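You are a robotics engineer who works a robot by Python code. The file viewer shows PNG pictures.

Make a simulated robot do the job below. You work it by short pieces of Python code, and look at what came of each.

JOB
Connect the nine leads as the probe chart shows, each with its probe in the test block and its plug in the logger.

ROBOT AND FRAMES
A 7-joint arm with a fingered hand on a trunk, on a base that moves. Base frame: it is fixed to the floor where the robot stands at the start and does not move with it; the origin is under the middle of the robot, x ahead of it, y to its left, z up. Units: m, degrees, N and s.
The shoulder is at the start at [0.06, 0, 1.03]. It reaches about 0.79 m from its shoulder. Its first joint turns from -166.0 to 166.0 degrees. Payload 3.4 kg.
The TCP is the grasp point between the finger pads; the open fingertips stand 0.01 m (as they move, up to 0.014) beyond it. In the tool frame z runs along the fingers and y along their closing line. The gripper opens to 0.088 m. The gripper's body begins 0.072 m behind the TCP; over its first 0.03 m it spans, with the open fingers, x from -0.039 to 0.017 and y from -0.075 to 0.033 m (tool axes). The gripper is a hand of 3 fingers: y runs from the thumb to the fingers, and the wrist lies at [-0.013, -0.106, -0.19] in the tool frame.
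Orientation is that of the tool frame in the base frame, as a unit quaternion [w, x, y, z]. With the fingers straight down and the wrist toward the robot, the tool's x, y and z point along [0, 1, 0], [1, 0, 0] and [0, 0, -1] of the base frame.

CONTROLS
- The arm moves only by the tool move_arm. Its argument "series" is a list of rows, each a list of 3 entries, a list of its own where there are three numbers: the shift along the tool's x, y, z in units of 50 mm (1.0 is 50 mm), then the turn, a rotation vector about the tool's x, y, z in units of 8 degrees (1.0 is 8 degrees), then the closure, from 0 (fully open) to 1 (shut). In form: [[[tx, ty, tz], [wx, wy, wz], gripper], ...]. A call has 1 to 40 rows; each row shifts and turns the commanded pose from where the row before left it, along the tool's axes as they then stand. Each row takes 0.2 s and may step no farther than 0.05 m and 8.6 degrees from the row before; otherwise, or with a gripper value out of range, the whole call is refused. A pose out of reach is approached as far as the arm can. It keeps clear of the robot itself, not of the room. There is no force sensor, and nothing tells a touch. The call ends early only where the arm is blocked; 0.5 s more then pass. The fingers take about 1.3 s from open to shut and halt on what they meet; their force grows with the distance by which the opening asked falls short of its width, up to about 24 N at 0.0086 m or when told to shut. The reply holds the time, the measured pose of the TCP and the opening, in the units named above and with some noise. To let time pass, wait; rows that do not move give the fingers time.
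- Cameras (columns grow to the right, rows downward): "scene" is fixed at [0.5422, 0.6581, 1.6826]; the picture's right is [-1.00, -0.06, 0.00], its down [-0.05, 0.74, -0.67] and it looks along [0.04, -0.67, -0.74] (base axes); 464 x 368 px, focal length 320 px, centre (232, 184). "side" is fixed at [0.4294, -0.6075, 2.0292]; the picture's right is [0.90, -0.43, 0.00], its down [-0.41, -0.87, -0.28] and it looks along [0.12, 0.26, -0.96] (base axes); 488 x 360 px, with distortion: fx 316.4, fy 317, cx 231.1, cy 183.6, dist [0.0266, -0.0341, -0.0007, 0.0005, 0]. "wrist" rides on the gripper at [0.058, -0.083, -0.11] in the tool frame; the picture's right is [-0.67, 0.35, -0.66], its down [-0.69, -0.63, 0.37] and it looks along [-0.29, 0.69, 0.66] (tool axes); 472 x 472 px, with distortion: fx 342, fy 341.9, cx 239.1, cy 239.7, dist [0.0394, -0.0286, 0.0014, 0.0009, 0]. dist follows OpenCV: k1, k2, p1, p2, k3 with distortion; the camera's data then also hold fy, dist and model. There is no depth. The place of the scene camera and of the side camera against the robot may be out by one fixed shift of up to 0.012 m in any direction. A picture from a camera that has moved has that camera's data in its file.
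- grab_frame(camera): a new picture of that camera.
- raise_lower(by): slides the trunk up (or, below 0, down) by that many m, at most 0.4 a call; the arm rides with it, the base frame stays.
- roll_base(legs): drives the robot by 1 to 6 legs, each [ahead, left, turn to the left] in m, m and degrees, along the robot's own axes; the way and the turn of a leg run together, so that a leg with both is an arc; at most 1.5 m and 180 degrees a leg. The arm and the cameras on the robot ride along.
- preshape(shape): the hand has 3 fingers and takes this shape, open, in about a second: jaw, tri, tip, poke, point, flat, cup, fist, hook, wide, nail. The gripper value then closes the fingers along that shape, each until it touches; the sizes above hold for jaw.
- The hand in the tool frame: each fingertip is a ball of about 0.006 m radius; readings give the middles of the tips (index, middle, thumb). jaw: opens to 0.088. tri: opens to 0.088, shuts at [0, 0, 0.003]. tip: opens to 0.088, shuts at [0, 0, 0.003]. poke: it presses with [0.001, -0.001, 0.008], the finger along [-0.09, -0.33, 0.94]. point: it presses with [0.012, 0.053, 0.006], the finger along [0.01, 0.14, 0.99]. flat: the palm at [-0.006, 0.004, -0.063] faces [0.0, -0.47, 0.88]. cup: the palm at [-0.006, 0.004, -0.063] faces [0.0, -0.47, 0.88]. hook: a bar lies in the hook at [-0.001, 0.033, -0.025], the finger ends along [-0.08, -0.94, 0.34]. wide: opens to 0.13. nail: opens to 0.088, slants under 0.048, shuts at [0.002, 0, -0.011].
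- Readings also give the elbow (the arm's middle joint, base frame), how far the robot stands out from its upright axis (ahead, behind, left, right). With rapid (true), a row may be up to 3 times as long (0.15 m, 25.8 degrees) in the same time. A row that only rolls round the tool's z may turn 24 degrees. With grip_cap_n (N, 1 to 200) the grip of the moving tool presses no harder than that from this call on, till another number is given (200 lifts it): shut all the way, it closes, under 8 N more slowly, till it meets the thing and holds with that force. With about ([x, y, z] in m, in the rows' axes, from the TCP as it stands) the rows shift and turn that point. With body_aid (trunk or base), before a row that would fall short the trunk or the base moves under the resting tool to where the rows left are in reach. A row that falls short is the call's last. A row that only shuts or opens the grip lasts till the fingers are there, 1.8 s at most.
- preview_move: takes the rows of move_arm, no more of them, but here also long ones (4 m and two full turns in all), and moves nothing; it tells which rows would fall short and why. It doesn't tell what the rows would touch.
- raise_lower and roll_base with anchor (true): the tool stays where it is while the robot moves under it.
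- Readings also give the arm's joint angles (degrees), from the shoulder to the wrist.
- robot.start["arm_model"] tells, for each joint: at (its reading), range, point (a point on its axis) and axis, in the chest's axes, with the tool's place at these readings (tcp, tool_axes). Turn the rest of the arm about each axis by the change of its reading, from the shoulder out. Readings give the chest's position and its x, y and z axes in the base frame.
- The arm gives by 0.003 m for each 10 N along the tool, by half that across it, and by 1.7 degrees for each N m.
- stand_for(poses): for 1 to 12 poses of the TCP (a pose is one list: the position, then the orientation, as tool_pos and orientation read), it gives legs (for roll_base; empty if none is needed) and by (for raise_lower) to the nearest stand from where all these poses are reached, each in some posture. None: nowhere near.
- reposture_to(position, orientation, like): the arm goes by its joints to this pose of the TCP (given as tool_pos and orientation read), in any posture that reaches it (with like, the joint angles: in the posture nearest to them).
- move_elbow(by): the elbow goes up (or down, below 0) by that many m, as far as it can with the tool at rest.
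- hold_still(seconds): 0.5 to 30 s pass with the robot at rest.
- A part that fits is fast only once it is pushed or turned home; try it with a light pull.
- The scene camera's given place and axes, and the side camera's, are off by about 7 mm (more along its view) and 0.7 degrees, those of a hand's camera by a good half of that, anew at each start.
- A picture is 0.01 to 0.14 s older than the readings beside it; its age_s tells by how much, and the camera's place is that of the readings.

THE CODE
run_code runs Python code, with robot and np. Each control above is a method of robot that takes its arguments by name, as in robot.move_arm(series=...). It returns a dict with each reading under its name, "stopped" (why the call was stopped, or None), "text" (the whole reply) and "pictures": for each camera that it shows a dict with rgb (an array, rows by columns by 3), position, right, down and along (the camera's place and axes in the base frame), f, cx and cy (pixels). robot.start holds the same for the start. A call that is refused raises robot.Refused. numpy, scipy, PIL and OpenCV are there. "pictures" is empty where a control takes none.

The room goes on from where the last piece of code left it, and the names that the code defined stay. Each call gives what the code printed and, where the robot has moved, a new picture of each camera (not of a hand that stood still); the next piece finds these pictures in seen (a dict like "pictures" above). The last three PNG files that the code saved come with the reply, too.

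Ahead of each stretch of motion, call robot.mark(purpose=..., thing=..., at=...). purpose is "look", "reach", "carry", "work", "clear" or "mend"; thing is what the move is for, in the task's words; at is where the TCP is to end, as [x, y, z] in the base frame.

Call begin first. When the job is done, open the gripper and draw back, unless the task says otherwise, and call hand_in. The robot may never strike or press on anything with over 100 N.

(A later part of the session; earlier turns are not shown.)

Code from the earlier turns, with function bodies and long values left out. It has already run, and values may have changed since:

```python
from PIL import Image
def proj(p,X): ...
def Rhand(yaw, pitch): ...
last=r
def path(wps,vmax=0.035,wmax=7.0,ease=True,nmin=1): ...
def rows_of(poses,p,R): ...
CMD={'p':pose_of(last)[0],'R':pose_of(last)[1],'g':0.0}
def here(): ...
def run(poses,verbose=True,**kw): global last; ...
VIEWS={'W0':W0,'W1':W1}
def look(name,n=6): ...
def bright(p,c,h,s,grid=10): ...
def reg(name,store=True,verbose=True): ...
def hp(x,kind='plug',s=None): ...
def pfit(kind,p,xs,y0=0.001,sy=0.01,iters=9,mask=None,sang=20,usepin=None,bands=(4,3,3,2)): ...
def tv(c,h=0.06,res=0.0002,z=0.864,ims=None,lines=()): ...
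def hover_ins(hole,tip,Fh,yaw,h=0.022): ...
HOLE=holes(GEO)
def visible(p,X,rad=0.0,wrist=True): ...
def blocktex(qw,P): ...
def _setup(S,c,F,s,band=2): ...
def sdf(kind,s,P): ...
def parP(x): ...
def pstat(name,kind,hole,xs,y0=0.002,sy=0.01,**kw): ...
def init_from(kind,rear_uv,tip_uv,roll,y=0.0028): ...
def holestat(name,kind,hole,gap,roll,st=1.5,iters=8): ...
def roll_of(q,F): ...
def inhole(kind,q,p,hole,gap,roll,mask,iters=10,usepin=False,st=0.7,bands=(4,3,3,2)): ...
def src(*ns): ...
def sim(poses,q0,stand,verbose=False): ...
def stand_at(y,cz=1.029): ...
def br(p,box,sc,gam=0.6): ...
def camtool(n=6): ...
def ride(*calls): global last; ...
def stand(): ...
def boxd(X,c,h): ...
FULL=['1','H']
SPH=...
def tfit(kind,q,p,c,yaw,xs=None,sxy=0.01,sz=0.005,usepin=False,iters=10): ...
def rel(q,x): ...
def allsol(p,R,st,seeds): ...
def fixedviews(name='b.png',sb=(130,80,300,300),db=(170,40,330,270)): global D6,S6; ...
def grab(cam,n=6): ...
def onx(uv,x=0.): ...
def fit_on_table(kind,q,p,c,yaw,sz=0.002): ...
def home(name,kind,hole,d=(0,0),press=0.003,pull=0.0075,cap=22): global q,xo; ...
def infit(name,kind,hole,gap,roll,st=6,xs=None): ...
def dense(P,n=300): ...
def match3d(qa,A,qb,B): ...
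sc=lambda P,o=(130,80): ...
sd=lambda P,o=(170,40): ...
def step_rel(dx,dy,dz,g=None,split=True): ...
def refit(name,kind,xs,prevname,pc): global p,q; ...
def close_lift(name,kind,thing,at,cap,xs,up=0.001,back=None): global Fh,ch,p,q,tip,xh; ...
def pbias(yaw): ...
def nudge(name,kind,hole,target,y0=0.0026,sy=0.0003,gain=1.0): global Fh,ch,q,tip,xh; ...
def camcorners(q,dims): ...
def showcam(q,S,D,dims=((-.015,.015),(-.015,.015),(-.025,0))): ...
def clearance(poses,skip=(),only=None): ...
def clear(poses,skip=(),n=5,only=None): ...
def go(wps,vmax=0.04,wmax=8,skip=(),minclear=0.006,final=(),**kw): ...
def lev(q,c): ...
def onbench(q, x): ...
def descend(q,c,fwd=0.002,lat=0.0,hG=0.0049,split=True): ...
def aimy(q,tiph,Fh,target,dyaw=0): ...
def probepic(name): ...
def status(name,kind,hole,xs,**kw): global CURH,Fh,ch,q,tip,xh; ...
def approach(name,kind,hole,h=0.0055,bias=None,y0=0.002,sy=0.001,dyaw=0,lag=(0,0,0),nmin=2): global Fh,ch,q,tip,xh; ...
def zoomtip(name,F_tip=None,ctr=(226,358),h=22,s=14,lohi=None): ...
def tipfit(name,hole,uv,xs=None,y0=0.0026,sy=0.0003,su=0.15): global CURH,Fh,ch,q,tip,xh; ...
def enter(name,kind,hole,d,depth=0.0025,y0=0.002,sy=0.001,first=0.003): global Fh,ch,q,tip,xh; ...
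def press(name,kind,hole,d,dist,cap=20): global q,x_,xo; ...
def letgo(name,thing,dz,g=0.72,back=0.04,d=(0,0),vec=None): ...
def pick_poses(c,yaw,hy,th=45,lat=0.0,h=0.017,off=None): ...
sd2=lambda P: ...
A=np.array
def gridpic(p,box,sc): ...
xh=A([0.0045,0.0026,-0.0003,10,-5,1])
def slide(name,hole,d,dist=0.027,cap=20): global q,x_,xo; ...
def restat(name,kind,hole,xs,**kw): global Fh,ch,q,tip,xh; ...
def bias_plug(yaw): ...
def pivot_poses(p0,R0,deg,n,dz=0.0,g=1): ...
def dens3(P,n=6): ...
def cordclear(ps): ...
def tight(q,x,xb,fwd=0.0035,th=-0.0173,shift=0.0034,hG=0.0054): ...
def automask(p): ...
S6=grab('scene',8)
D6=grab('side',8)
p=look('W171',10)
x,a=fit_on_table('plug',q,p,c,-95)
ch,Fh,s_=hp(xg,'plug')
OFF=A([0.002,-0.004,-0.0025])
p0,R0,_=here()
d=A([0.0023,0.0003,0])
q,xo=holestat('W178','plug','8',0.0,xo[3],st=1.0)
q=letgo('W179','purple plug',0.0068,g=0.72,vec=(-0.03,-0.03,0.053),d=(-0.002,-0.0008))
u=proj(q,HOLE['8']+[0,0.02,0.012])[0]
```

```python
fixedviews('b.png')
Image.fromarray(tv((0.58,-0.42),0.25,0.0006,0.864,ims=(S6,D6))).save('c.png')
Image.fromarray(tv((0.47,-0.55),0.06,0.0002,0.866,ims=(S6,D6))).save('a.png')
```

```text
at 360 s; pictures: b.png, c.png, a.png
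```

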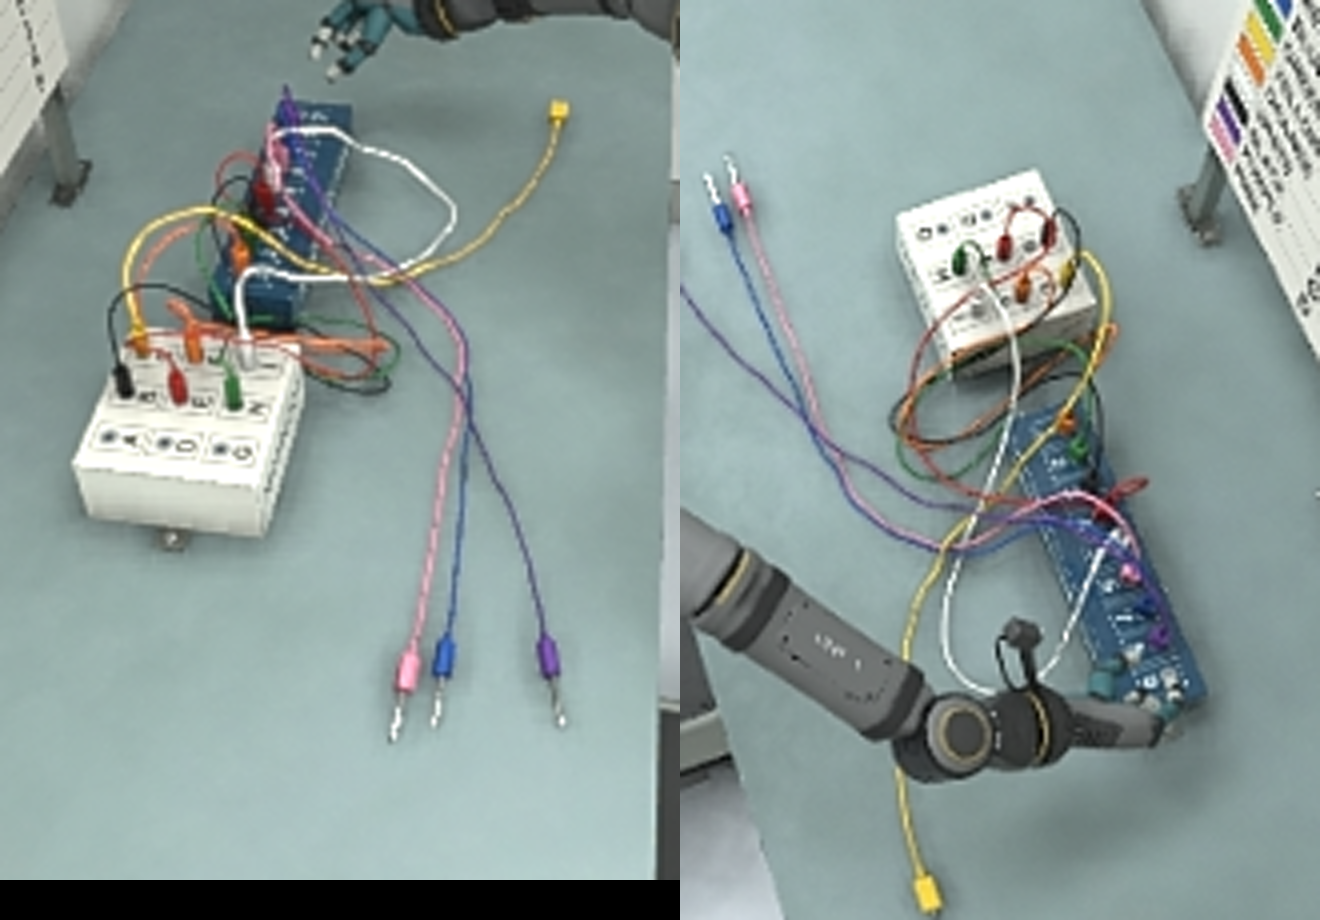

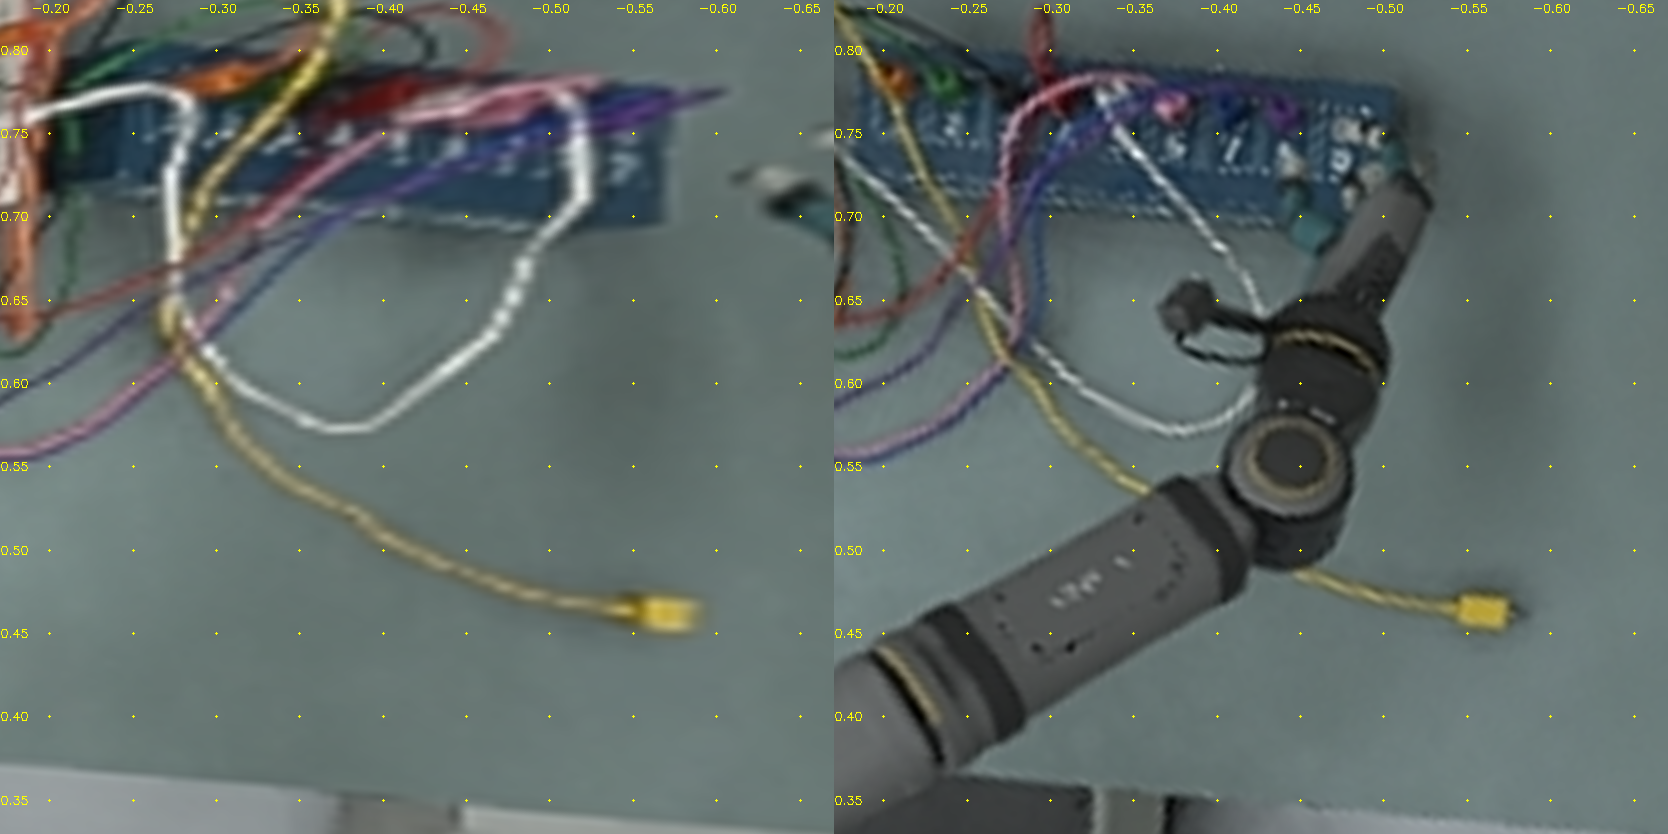

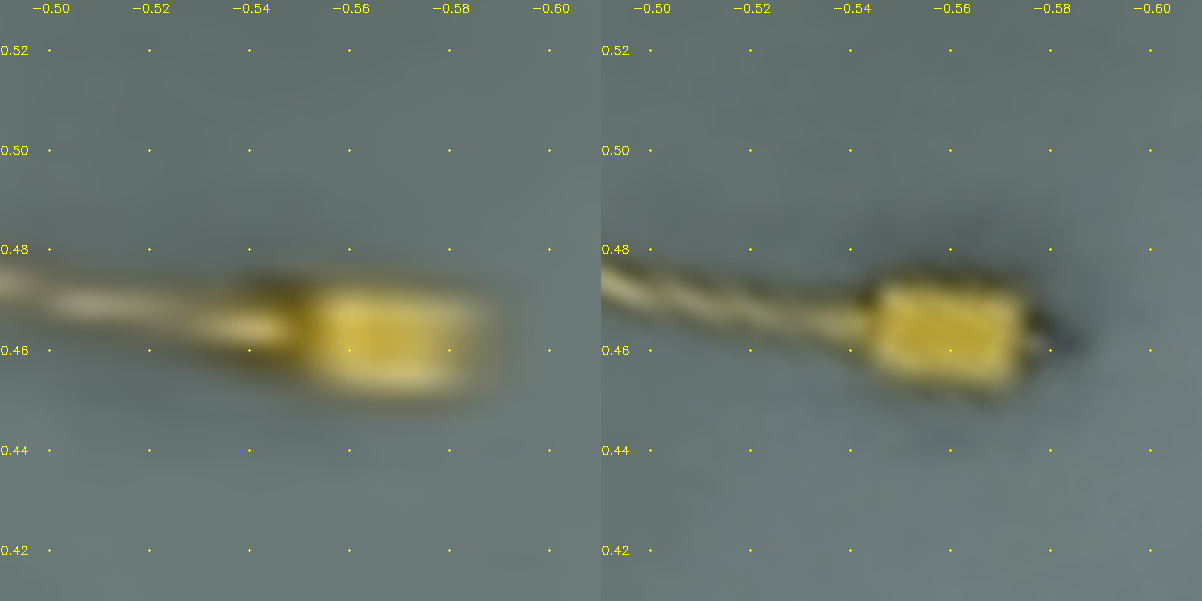

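```python
OFF[:]=[0.001,-0.001,-0.002]
c=A([0.4632,-0.559]); yaw=-95
ph,pg,Rg=pick_poses(c,yaw,-95,h=0.017)
wps=[(A([0.645,-0.51,0.99]),Rhand(48,58),0.72),(A([0.53,-0.54,0.965]),Rhand(70,100),0.72),(ph+[.006,.006,.026],Rg,0.72),(ph,Rg,0.72)]
cordclear(path([here()]+wps,vmax=0.04,wmax=8))
robot.mark(purpose='reach',thing='yellow lead plug',at=list(pg))
go(wps,final=[(pg,Rg,0.72)])
p=look('W180',10); q=reg('W180'); pc=CMD['p'].copy()
x,a=fit_on_table('plug',q,p,c,yaw)
print(x); lev(q,x); Image.fromarray(a).save('a.png')
```

```text
cords [(92, 'thumb', 'white', 0), (93, 'thumb2', 'white', 0), (102, 'palm', 'white', 0), (114, 'flange', 'white', 0)]
clear mm: [(18, 'tcp', 'table', 15), (29, 'thumb2', 'table', 15), (37, 'index', 'table', 15), (42, 'thumb', 'table', 15), (48, 'mid2', 'table', 15)]
clear mm: [(12, 'thumb2', 'table', 0), (20, 'index', 'table', 0), (25, 'thumb', 'table', 0), (31, 'mid2', 'table', 0), (33, 'mid', 'table', 0)]
would fall short: row 4 (row 4: the arm is stretched; short by 0.019 m and 8.0 degrees; another posture of the arm reaches the last pose; with body_aid the robot looks for a place from which the rows are in reach)
fingertips at the last pose, as now bent (base frame): [[0.482, -0.557, 0.866], [0.462, -0.53, 0.901], [0.444, -0.553, 0.867]]
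[ 0.698 -0.482  0.981] [  55.   65.    2.   48. -110.  -42.  148.] 0.0 [ 0.35 -0.22  1.18]
[ 0.68  -0.493  0.986] [  54.   68.   -3.   38. -117.  -50.  153.] 0.0 [ 0.35 -0.23  1.16]
[ 0.661 -0.503  0.989] [  55.   76.   -8.   20. -123.  -59.  159.] 0.0 [ 0.35 -0.24  1.13]
[ 0.642 -0.511  0.99 ] [  55.   75.  -12.   19. -125.  -63.  156.] 5.7 [ 0.34 -0.24  1.11]
[ 0.623 -0.518  0.989] [  57.   77.  -14.   14. -128.  -65.  152.] 1.8 [ 0.34 -0.24  1.12]
[ 0.603 -0.524  0.986] [  59.   83.  -16.    2. -130.  -69.  151.] 0.7 [ 0.33 -0.25  1.1 ]
[ 0.582 -0.53   0.982] [  60.   83.  -17.    2. -132.  -70.  144.] 6.6 [ 0.33 -0.25  1.1 ]
[ 0.563 -0.534  0.976] [  60.   82.  -19.    2. -134.  -71.  138.] 14.0 [ 0.32 -0.25  1.1 ]
[ 0.545 -0.538  0.971] [  61.   82.  -20.    2. -136.  -71.  132.] 22.6 [ 0.32 -0.25  1.1 ]
[ 0.529 -0.54   0.965] [  61.   82.  -20.    2. -138.  -71.  126.] 32.7 [ 0.32 -0.25  1.1 ]
[ 0.514 -0.541  0.958] [  62.   83.  -20.    2. -139.  -69.  120.] 48.2 [ 0.32 -0.25  1.1 ]
[ 0.501 -0.542  0.95 ] [  62.   84.  -18.    2. -141.  -68.  113.] 64.0 [ 0.31 -0.25  1.1 ]
[ 0.488 -0.542  0.94 ] [  63.   85.  -16.    2. -142.  -66.  105.] 79.8 [ 0.31 -0.25  1.09]
[ 0.477 -0.543  0.926] [  65.   87.  -13.    2. -143.  -63.   96.] 94.9 [ 0.31 -0.25  1.08]
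[ 0.466 -0.546  0.905] [  67.   90.   -9.    2. -143.  -60.   86.] 105.3 [ 0.3  -0.26  1.07]
[ 0.463 -0.551  0.886] [  68.   92.   -6.    2. -143.  -58.   83.] 102.5 [ 0.3  -0.25  1.06]
Traceback (most recent call last):
  File "code278", line 7, in <module>
    go(wps,final=[(pg,Rg,0.72)])
    ~~^^^^^^^^^^^^^^^^^^^^^^^^^^
  File "code148", line 25, in go
    if 'every row is in reach' not in t: print(t); sim(ps,last['joint angles'],stand(),True); raise RuntimeError('reach')
                                                                                              ^^^^^^^^^^^^^^^^^^^^^^^^^^^
RuntimeError: reach
at 360 s; pictures: scene, wrist, side
```

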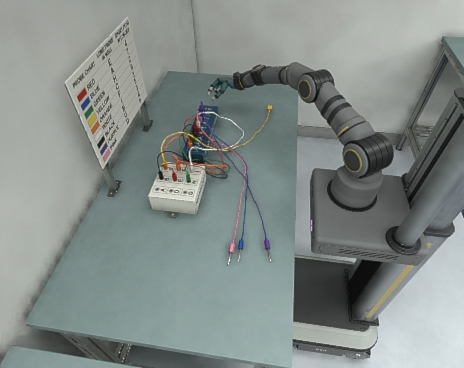

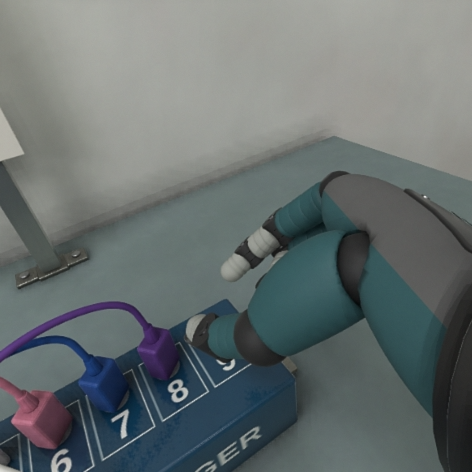

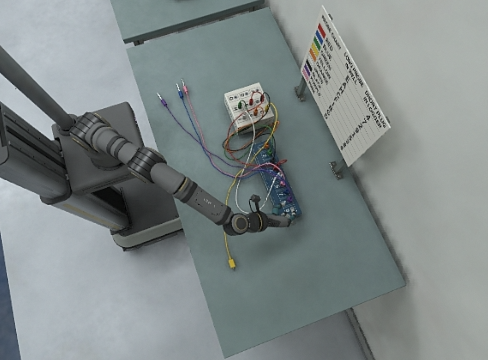

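```python
sh=None
print(last['chest position'], stand())
for wps in ([(A([0.635,-0.495,0.985]),Rhand(45,62),0.72),(A([0.53,-0.53,0.96]),Rhand(68,102),0.72)],
            [(A([0.63,-0.49,0.98]),Rhand(42,66),0.72),(A([0.53,-0.53,0.955]),Rhand(66,105),0.72)]):
    wps=wps+[(ph+[.006,.006,.026],Rg,0.72),(ph,Rg,0.72)]
    ps=path([here()]+wps,vmax=0.04,wmax=8); cordclear(ps); clear(ps)
    print(robot.preview_move(series=rows_of(ps+[(pg,Rg,0.72)],CMD['p'],CMD['R']))['text'])
    sim(ps,last['joint angles'],stand(),True)
```

```text
[0.1631, -0.0011, 1.1003] (0.1631, -0.0011, -5.0, 1.1003)
cords [(87, 'thumb', 'white', 0), (88, 'thumb2', 'white', 1), (98, 'palm', 'white', 0), (106, 'tcp', 'white', 2)]
clear mm: [(18, 'tcp', 'table', 15), (29, 'thumb2', 'table', 15), (37, 'index', 'table', 15), (42, 'thumb', 'table', 15), (48, 'mid2', 'table', 15)]
every row is in reach
fingertips at the last pose, as now bent (base frame): [[0.482, -0.558, 0.865], [0.462, -0.53, 0.901], [0.444, -0.553, 0.866]]
[ 0.697 -0.479  0.98 ] [  55.   63.    2.   51. -109.  -41.  146.] 0.0 [ 0.35 -0.22  1.19]
[ 0.676 -0.484  0.983] [  54.   62.   -2.   50. -115.  -45.  148.] 0.0 [ 0.35 -0.22  1.19]
[ 0.656 -0.489  0.985] [  53.   61.   -6.   47. -121.  -48.  149.] 0.0 [ 0.35 -0.22  1.2 ]
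[ 0.637 -0.494  0.985] [  52.   61.  -10.   45. -126.  -52.  149.] 0.0 [ 0.35 -0.22  1.2 ]
[ 0.618 -0.5    0.984] [  52.   59.  -11.   48. -128.  -51.  143.] 0.0 [ 0.35 -0.21  1.21]
[ 0.599 -0.507  0.981] [  52.   56.  -11.   51. -130.  -50.  136.] 0.0 [ 0.35 -0.21  1.22]
[ 0.581 -0.513  0.977] [  52.   54.  -12.   55. -132.  -47.  129.] 0.0 [ 0.34 -0.2   1.23]
[ 0.563 -0.52   0.972] [  52.   52.  -12.   59. -134.  -44.  121.] 0.0 [ 0.34 -0.2   1.23]
[ 0.546 -0.525  0.966] [  52.   50.  -12.   64. -135.  -40.  113.] 0.0 [ 0.34 -0.2   1.24]
[ 0.53 -0.53  0.96] [  53.   47.  -11.   69. -136.  -35.  105.] 0.0 [ 0.33 -0.19  1.25]
[ 0.516 -0.533  0.954] [  56.   44.   -7.   76. -134.  -27.   92.] 0.0 [ 0.32 -0.19  1.26]
[ 0.502 -0.536  0.947] [  63.   42.    2.   83. -129.  -19.   76.] 0.0 [ 0.3  -0.19  1.27]
[ 0.489 -0.538  0.938] [  75.   42.   18.   89. -124.   -9.   55.] 0.0 [ 0.27 -0.2   1.27]
[ 0.477 -0.541  0.925] [  96.   51.   43.   94. -128.    4.   36.] 0.0 [ 0.21 -0.22  1.25]
[ 0.466 -0.547  0.905] [ 106.   62.   55.   96. -142.   12.   31.] 0.0 [ 0.16 -0.24  1.21]
[ 0.463 -0.551  0.886] [ 106.   66.   55.   94. -145.   13.   31.] 0.0 [ 0.16 -0.25  1.19]
cords [(84, 'thumb2', 'white', 1), (86, 'thumb', 'white', 0), (96, 'palm', 'white', 0), (99, 'tcp', 'white', 3)]
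clear mm: [(18, 'tcp', 'table', 15), (29, 'thumb2', 'table', 15), (37, 'index', 'table', 15), (42, 'thumb', 'table', 15), (48, 'mid2', 'table', 15)]
every row is in reach
fingertips at the last pose, as now bent (base frame): [[0.482, -0.558, 0.866], [0.463, -0.53, 0.901], [0.444, -0.553, 0.867]]
[ 0.697 -0.477  0.979] [  55.   62.    3.   53. -109.  -39.  145.] 0.0 [ 0.35 -0.22  1.19]
[ 0.676 -0.48   0.98 ] [  53.   60.   -2.   54. -115.  -41.  147.] 0.0 [ 0.35 -0.21  1.2 ]
[ 0.657 -0.484  0.98 ] [  52.   58.   -6.   55. -120.  -43.  148.] 0.0 [ 0.35 -0.21  1.21]
[ 0.638 -0.488  0.98 ] [  50.   56.  -10.   55. -125.  -45.  148.] 0.0 [ 0.35 -0.2   1.22]
[ 0.619 -0.493  0.98 ] [  49.   54.  -12.   56. -129.  -45.  144.] 0.0 [ 0.35 -0.2   1.23]
[ 0.601 -0.5    0.977] [  49.   52.  -12.   59. -131.  -43.  138.] 0.0 [ 0.35 -0.19  1.23]
[ 0.583 -0.507  0.973] [  50.   51.  -13.   61. -133.  -41.  131.] 0.0 [ 0.35 -0.19  1.24]
[ 0.566 -0.515  0.968] [  50.   50.  -13.   64. -135.  -39.  124.] 0.0 [ 0.34 -0.19  1.24]
[ 0.55  -0.523  0.963] [  50.   48.  -12.   68. -136.  -35.  116.] 0.0 [ 0.34 -0.19  1.25]
[ 0.534 -0.529  0.957] [  51.   47.  -11.   71. -137.  -31.  108.] 0.0 [ 0.34 -0.19  1.26]
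[ 0.519 -0.533  0.951] [  55.   44.   -6.   78. -136.  -24.   96.] 0.0 [ 0.32 -0.19  1.26]
[ 0.504 -0.536  0.944] [  63.   42.    3.   84. -132.  -16.   79.] 0.0 [ 0.3  -0.19  1.27]
[ 0.49  -0.538  0.936] [  77.   43.   21.   90. -129.   -6.   60.] 0.0 [ 0.26 -0.2   1.27]
[ 0.478 -0.541  0.925] [  95.   50.   42.   94. -136.    5.   45.] 0.0 [ 0.21 -0.22  1.25]
[ 0.466 -0.547  0.905] [ 104.   60.   52.   96. -148.   11.   40.] 0.0 [ 0.17 -0.24  1.21]
[ 0.463 -0.551  0.886] [ 105.   64.   53.   94. -151.   12.   39.] 0.0 [ 0.17 -0.24  1.19]
at 360 s; pictures: scene, wrist, side
```

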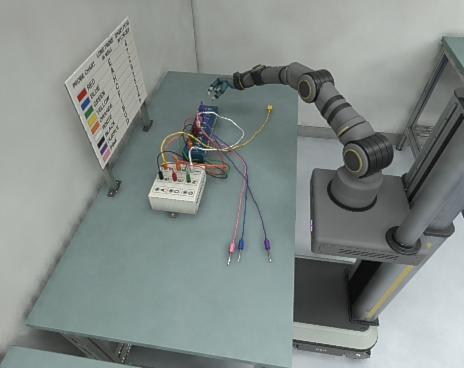

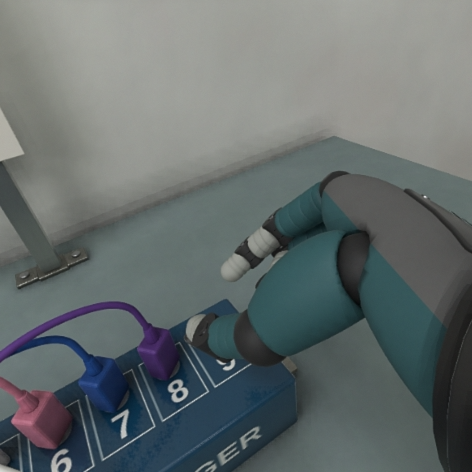

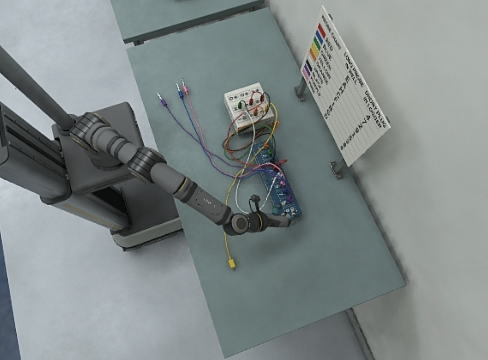

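```python
wps=[(A([0.635,-0.495,0.985]),Rhand(45,62),0.72),(A([0.53,-0.53,0.96]),Rhand(68,102),0.72),(ph+[.006,.006,.026],Rg,0.72),(ph,Rg,0.72)]
robot.mark(purpose='reach',thing='yellow lead plug',at=list(pg))
go(wps,final=[(pg,Rg,0.72)])
p=look('W180',10); q=reg('W180'); pc=CMD['p'].copy()
x,a=fit_on_table('plug',q,p,c,yaw)
print(x); print(lev(q,x)[0]*1000); Image.fromarray(a).save('a.png')
```

```text
clear mm: [(18, 'tcp', 'table', 15), (29, 'thumb2', 'table', 15), (37, 'index', 'table', 15), (42, 'thumb', 'table', 15), (48, 'mid2', 'table', 15)]
clear mm: [(12, 'thumb2', 'table', 0), (20, 'index', 'table', 0), (25, 'thumb', 'table', 0), (31, 'mid2', 'table', 0), (33, 'mid', 'table', 0)]
[16 rows] t=364.6 stop=None pos=[ 0.4625 -0.5523  0.8841] err_mm=[-0.3 -1.4 -2. ] err_deg=[ 0.34  0.39 -0.17] gap=0.0261 J=[104.6, 65.3, 53.1, 93.0, -146.0, 11.9, 33.3] cz=1.1006
W180 cam in tool [ 0.0599 -0.0818 -0.1073] rot diff [0.06 0.14 0.1 ]
W180 no features; tp-cmd [ 1. -2. -5.]
edge [  0.4641  -0.5599   0.8637 -94.8142] 0.15 60  photo [  0.4635  -0.5585   0.8641 -96.7447] sd [0.0003 0.0005 0.0002 0.2261] rms 1.41
[  0.4635  -0.5585   0.8641 -96.7447]
[  3.455    0.203  -14.8654]
at 365 s; pictures: scene, wrist, side, a.png
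```

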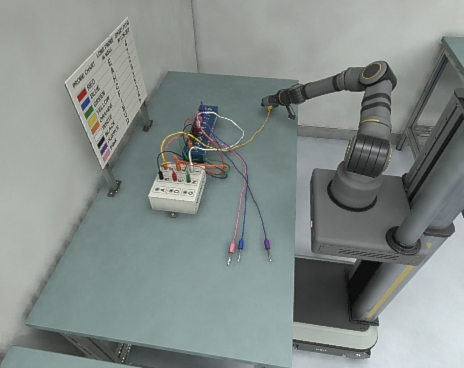

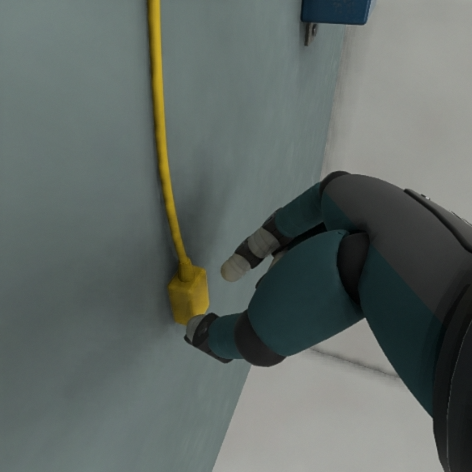

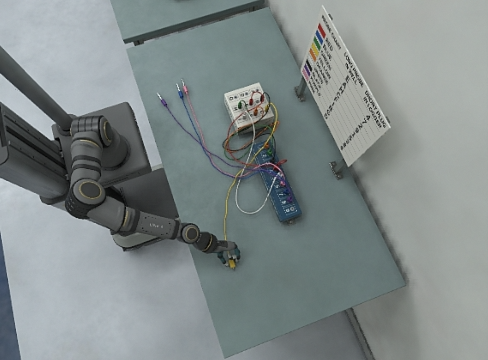

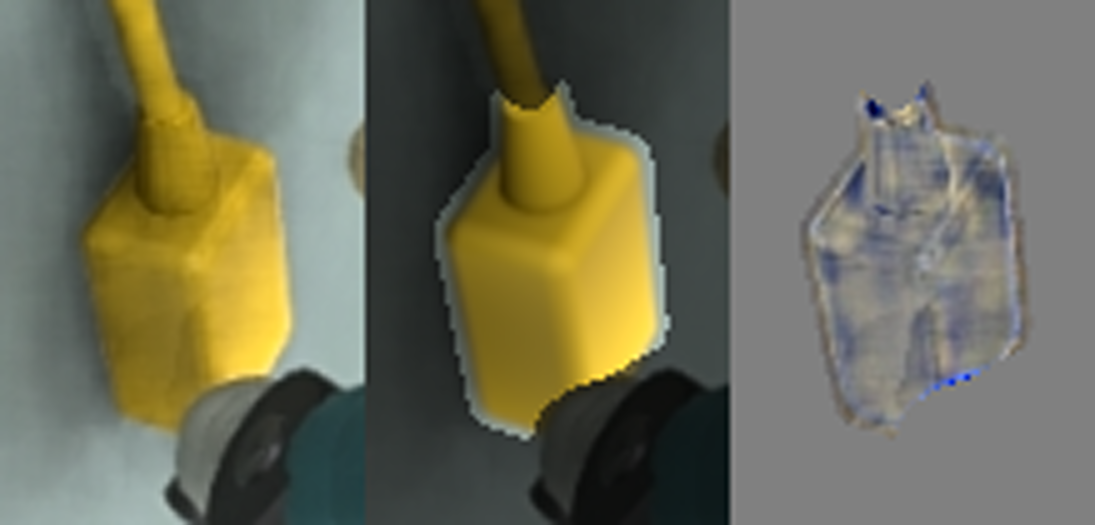

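```python
descend(q,x,fwd=0.0035,lat=-0.0004,hG=0.0052)
o=refit('W181','plug',[x],'W180',pc)
```

```text
end relative to pinch [  3.5   0.2 -14.9]
step [ 0.6 -0.   0. ] -16.2
clear mm: [(12, 'thumb2', 'table', 1), (21, 'index', 'table', 1)]
[2 rows] t=365.5 stop=None pos=[ 0.4643 -0.5518  0.8696] err_mm=[ 0.9 -0.9 -0.4] err_deg=[ 0.43  0.52 -0.05] gap=0.0261 J=[105.6, 69.6, 55.0, 92.2, -146.0, 13.7, 29.4] cz=1.1015
W181 cam in tool [ 0.0577 -0.0823 -0.1093] rot diff [-0.02  0.24  0.22]
 lag change [0.7 0.3 4.8]
photo [  0.4631  -0.5581   0.8663 -97.0066] sd [0.0005 0.0007 0.0003 0.4417] rms 1.5
centre in F0 [ 3.6 -1.5 -1.4]
at 365 s; pictures: scene, wrist, side, a.png
```

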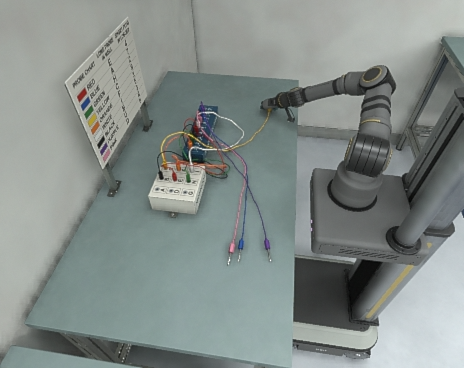

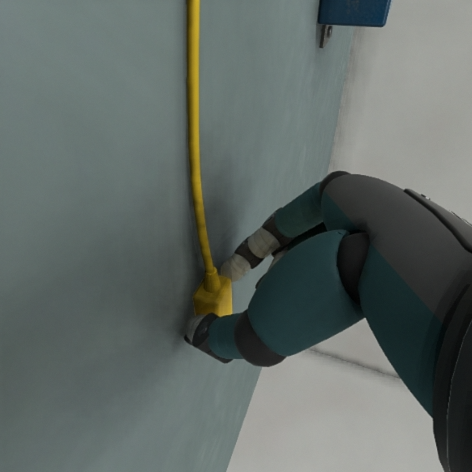

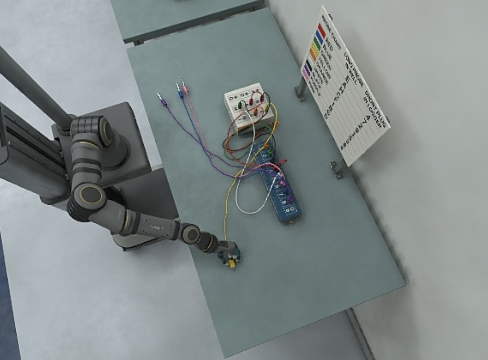

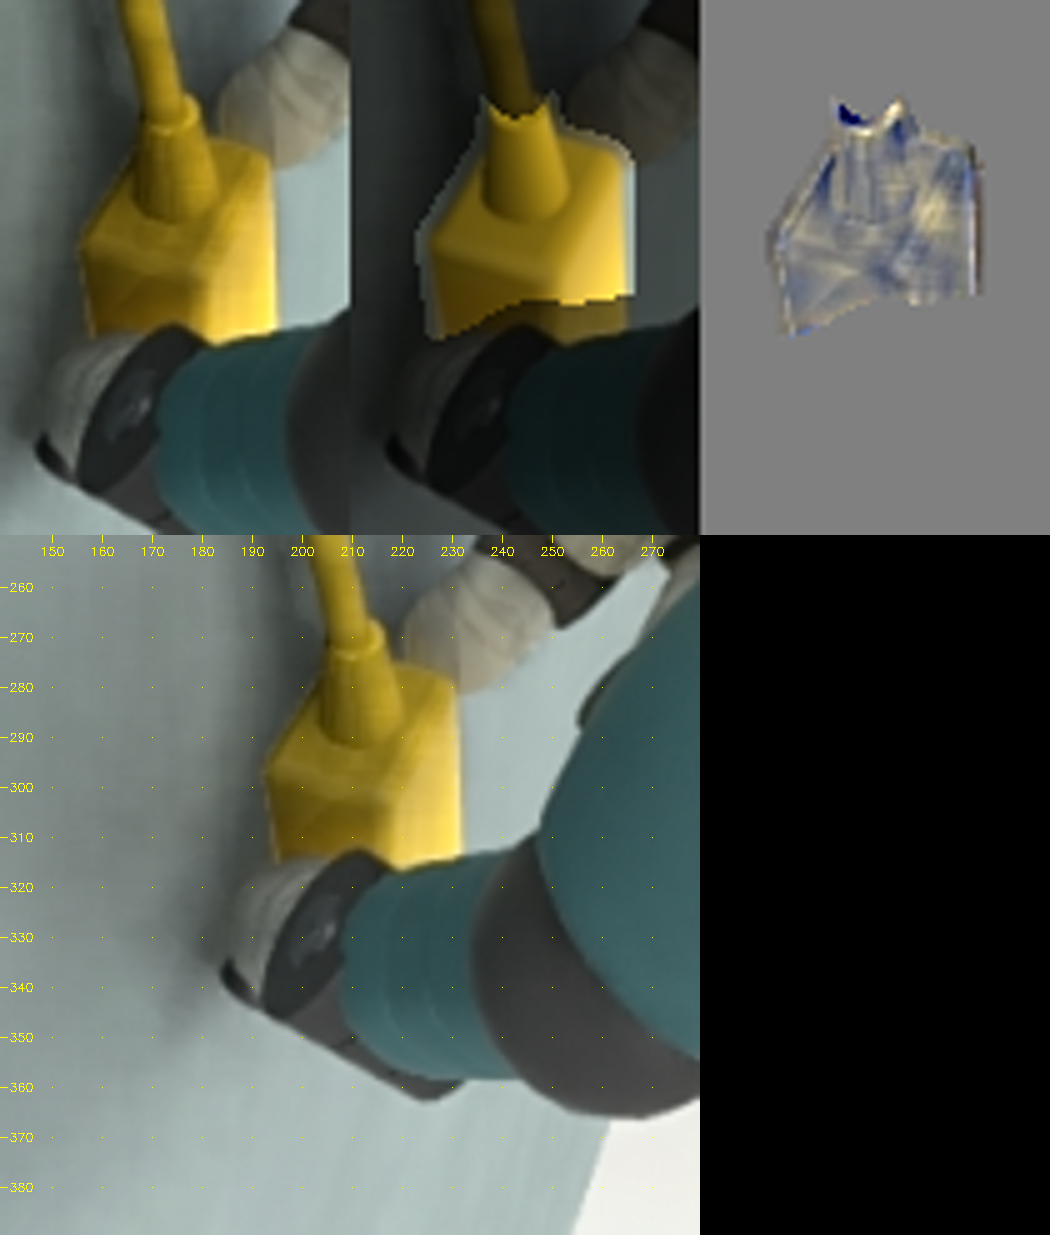

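```python
close_lift('W182','plug','yellow lead plug',HOLE['9']+[0,0,0.02],15,[[0.0035,0.002,-0.001,0,0,0],[0.0035,0.002,-0.001,0,-6,0]],up=-0.0008)
```

```text
[2 rows] t=366.9 stop=None pos=[ 0.4642 -0.5511  0.8675] err_mm=[ 0.8 -0.2 -1.7] err_deg=[ 0.34  0.24 -0.11] gap=0.0205 J=[105.9, 70.0, 55.4, 92.4, -146.4, 14.0, 29.3] cz=1.1015
[3 rows] t=368.1 stop=None pos=[ 0.4659 -0.5383  0.9104] err_mm=[ 1.4  0.7 -1.6] err_deg=[ 0.15  0.15 -0.33] gap=0.0158 J=[106.7, 60.7, 55.7, 97.9, -140.0, 13.3, 30.2] cz=1.1015
W182 cam in tool [ 0.057  -0.0837 -0.1087] rot diff [ 0.29 -0.1   0.04]
mm [4.2 0.  0.1] deg [-2.1 -2.2 -6.5] sd [1.  0.9 0.4] [0.8 0.6 1.2] rms 1.54 tip [32.1 -3.1  1.2]
mm [4.5 0.2 0. ] deg [-2.2 -2.5 -6.7] sd [1.  0.9 0.4] [0.8 0.6 1.2] rms 1.54 tip [32.4 -3.   1.3]
at 368 s; pictures: scene, wrist, side, a.png
```

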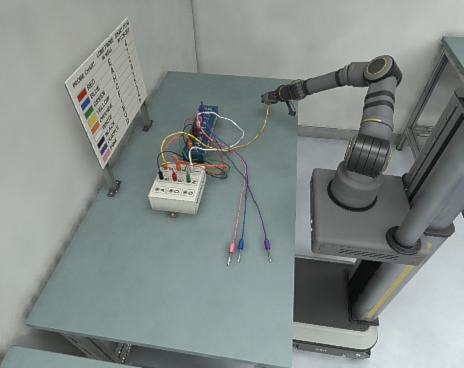

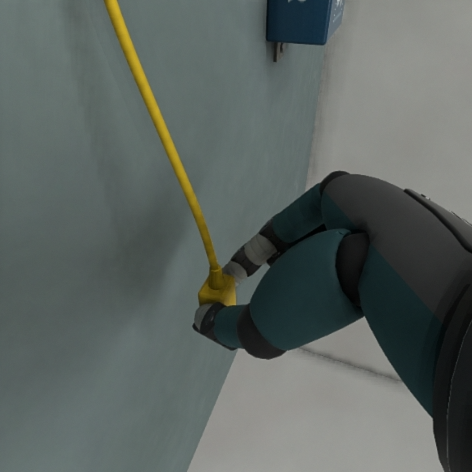

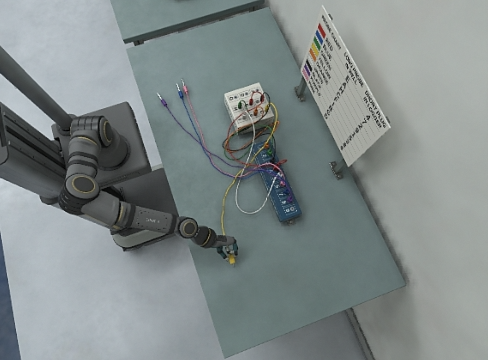

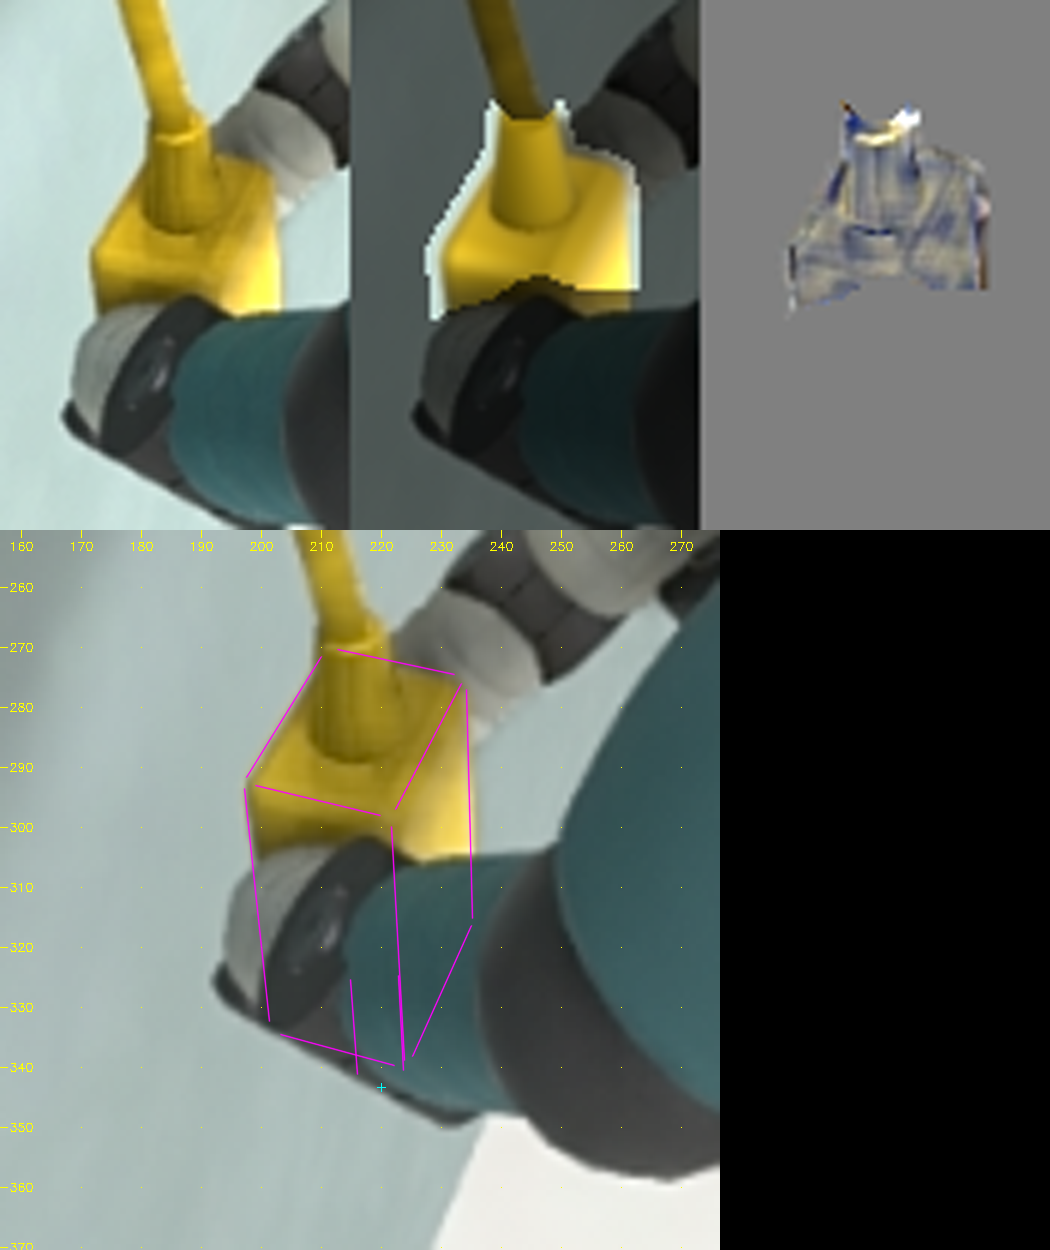

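```python
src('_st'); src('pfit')
r_=pfit('plug',p,xh,y0=0.0018,sy=0.0005) if 'sy' in pfit.__code__.co_varnames else None
xg=(r_[0] if r_ is not None else xh).copy(); xg[4]=-5; print(xg)
ch,Fh,s_=hp(xg,'plug'); tip=ch+Fh[:,0]*(s_['L']/2+s_['pin'])
OFF[:]=[0.002,-0.003,-0.002]
for yw in (24,30):
    pi_,Ri=hover_ins('9',tip,Fh,yw,0.02)
    wps=[(A([0.53,-0.525,0.965]),Rhand(68,104),1),(A([0.64,-0.495,0.995]),Rhand(44,62),1),(pi_+[-0.012,-0.002,0.018],Ri,1),(pi_,Ri,1)]
    ps=path([here()]+wps,vmax=0.04,wmax=8); cordclear(ps); clear(ps); fin=[(pi_+[0,0,-0.038],Ri,1)]; clear(fin,only=[k for k in SPH if k!='tcp'])
    print(robot.preview_move(series=rows_of(ps+fin,CMD['p'],CMD['R']))['text'])
    sim(ps+fin,last['joint angles'],stand(),True)
```

```text
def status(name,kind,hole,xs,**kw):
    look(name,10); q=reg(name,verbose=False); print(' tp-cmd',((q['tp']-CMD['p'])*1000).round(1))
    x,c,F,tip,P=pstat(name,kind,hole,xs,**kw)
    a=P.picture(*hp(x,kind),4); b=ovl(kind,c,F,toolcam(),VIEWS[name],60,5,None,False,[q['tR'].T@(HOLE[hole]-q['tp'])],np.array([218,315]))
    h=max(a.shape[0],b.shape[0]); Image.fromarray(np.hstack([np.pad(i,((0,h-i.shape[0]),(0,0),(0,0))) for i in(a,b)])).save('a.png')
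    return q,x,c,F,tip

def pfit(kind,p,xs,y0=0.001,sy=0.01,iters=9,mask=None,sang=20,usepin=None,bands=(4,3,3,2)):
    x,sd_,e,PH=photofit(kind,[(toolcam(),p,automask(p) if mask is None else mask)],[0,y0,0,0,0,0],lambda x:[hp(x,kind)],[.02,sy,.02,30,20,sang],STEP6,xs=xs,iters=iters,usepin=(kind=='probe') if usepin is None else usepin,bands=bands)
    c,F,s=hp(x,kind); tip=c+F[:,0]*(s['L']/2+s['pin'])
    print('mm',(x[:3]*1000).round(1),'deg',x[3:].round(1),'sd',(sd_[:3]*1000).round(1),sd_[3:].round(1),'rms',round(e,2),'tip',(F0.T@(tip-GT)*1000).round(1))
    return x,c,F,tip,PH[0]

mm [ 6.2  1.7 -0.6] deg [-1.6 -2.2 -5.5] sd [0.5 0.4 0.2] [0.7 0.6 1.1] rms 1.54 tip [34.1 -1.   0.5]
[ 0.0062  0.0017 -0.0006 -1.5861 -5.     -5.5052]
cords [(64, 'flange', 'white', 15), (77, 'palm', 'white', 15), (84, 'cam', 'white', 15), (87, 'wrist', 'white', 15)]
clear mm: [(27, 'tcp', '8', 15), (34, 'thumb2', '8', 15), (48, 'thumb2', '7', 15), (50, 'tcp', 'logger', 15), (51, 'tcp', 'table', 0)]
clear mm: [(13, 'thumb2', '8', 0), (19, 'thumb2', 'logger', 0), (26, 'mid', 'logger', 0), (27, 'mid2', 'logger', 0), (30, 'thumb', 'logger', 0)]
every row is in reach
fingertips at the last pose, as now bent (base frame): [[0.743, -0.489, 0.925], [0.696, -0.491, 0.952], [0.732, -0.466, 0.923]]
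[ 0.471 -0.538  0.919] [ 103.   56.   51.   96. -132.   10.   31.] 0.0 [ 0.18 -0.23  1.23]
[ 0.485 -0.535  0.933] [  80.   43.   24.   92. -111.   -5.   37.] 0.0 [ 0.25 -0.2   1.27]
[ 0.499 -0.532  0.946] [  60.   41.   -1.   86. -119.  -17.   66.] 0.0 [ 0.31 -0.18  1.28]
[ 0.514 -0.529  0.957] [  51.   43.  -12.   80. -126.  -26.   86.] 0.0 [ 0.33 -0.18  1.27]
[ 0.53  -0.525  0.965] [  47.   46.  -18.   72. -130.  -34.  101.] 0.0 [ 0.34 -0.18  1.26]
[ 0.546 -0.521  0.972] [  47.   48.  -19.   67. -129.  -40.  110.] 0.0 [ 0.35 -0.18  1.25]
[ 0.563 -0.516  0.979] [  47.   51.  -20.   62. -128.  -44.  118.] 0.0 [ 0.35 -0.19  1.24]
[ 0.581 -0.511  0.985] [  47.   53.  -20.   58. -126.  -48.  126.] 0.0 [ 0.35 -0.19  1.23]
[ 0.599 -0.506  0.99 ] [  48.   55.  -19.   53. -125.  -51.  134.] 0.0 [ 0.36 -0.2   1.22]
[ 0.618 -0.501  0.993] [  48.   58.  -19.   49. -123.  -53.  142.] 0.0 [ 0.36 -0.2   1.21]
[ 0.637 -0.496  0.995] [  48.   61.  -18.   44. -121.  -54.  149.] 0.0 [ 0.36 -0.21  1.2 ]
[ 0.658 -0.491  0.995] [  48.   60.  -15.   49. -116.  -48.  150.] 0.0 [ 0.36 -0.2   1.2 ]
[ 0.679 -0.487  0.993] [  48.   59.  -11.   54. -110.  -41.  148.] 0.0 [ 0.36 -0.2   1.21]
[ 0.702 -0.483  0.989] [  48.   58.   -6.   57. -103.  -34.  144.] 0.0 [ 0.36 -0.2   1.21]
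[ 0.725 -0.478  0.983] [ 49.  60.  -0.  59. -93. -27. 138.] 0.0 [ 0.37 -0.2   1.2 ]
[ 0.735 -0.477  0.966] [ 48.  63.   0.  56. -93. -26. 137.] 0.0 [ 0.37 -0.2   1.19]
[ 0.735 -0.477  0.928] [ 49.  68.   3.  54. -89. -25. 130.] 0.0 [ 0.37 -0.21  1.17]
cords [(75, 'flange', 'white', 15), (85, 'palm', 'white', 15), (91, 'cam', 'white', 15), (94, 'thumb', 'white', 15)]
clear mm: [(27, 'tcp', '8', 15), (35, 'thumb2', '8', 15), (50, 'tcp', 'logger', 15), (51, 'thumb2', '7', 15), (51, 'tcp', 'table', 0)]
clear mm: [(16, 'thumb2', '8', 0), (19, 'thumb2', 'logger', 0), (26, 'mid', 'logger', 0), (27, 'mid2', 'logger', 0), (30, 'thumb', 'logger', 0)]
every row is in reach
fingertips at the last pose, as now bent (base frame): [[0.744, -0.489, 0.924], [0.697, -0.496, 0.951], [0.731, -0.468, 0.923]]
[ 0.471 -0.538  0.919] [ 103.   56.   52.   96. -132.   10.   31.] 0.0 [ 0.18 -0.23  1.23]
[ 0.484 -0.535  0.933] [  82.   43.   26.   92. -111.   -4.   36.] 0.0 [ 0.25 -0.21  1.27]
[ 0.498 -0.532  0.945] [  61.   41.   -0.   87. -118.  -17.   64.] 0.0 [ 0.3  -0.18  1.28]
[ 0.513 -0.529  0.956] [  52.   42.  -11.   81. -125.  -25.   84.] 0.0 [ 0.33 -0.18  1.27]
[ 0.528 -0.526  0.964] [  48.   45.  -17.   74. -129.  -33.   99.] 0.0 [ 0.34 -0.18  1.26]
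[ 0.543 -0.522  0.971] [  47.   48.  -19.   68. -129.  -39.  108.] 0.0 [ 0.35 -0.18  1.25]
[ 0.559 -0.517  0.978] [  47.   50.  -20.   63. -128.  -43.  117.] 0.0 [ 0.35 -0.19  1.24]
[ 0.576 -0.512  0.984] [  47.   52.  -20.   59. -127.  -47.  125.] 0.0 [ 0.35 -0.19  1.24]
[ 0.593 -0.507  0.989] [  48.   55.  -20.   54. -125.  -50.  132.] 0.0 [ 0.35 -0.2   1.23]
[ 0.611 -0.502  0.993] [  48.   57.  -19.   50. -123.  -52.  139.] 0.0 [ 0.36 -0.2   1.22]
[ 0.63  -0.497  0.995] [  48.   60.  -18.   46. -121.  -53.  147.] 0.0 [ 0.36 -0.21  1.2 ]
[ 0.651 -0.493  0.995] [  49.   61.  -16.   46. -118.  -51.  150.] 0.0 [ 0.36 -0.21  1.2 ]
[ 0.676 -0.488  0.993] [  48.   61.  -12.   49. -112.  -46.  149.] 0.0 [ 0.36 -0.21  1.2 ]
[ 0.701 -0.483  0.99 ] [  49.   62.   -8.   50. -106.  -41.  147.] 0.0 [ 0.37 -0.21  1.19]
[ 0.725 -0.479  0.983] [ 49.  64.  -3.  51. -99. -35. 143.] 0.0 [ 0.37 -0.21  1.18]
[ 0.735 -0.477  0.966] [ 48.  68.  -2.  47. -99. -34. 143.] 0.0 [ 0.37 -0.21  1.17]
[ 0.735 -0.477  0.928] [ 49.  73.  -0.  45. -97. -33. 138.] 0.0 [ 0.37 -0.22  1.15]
at 368 s; pictures: scene, wrist, side
```

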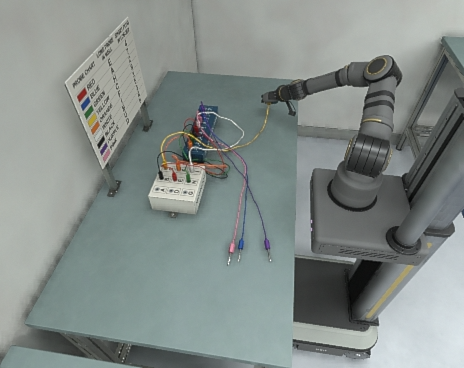

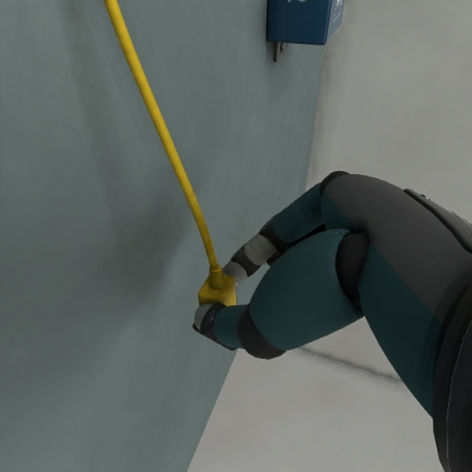

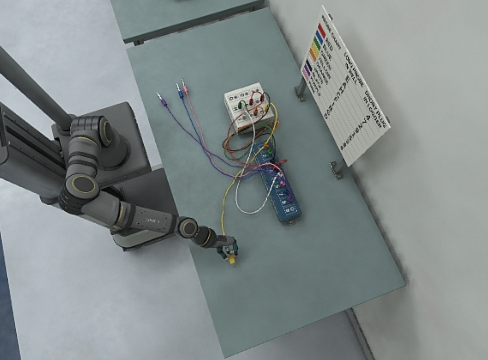

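```python
pi_,Ri=hover_ins('9',tip,Fh,28,0.02)
wps=[(A([0.53,-0.525,0.965]),Rhand(68,104),1),(A([0.64,-0.495,0.995]),Rhand(44,62),1),(pi_+[-0.012,-0.002,0.018],Ri,1),(pi_,Ri,1)]
go(wps,final=[(pi_+[0,0,-0.038],Ri,1)])
q,xh,ch,Fh,tip=status('W183','plug','9',xg,y0=0.0018,sy=0.0005)
```

```text
clear mm: [(27, 'tcp', '8', 15), (34, 'thumb2', '8', 15), (50, 'thumb2', '7', 15), (50, 'tcp', 'logger', 15), (51, 'tcp', 'table', 0)]
clear mm: [(15, 'thumb2', '8', 0), (19, 'thumb2', 'logger', 0), (26, 'mid', 'logger', 0), (27, 'mid2', 'logger', 0), (30, 'thumb', 'logger', 0)]
[16 rows] t=372.3 stop=None pos=[ 0.7358 -0.4776  0.9637] err_mm=[ 1.2 -0.5 -2.7] err_deg=[ 0.12  0.54 -0.23] gap=0.0143 J=[46.6, 65.8, -4.2, 50.5, -96.3, -32.0, 142.7] cz=1.0973
W183 cam in tool [ 0.058  -0.0835 -0.1086] rot diff [0.06 0.16 0.17]
 tp-cmd [ 1.8  0.1 -2.6]
mm [ 6.6  1.8 -1.3] deg [-2.8 -4.5 -2.5] sd [0.5 0.4 0.2] [0.6 0.4 0.7] rms 1.61 tip [34.6  0.6  1. ]
  W183 tip-hole [ 1.1  2.1 19. ] axis [ 0.024 -0.04  -0.999] sight line meets top at [13.7 -6.2] thumb (array([0, 2]), 0.95)
at 372 s; pictures: scene, wrist, side, a.png
```

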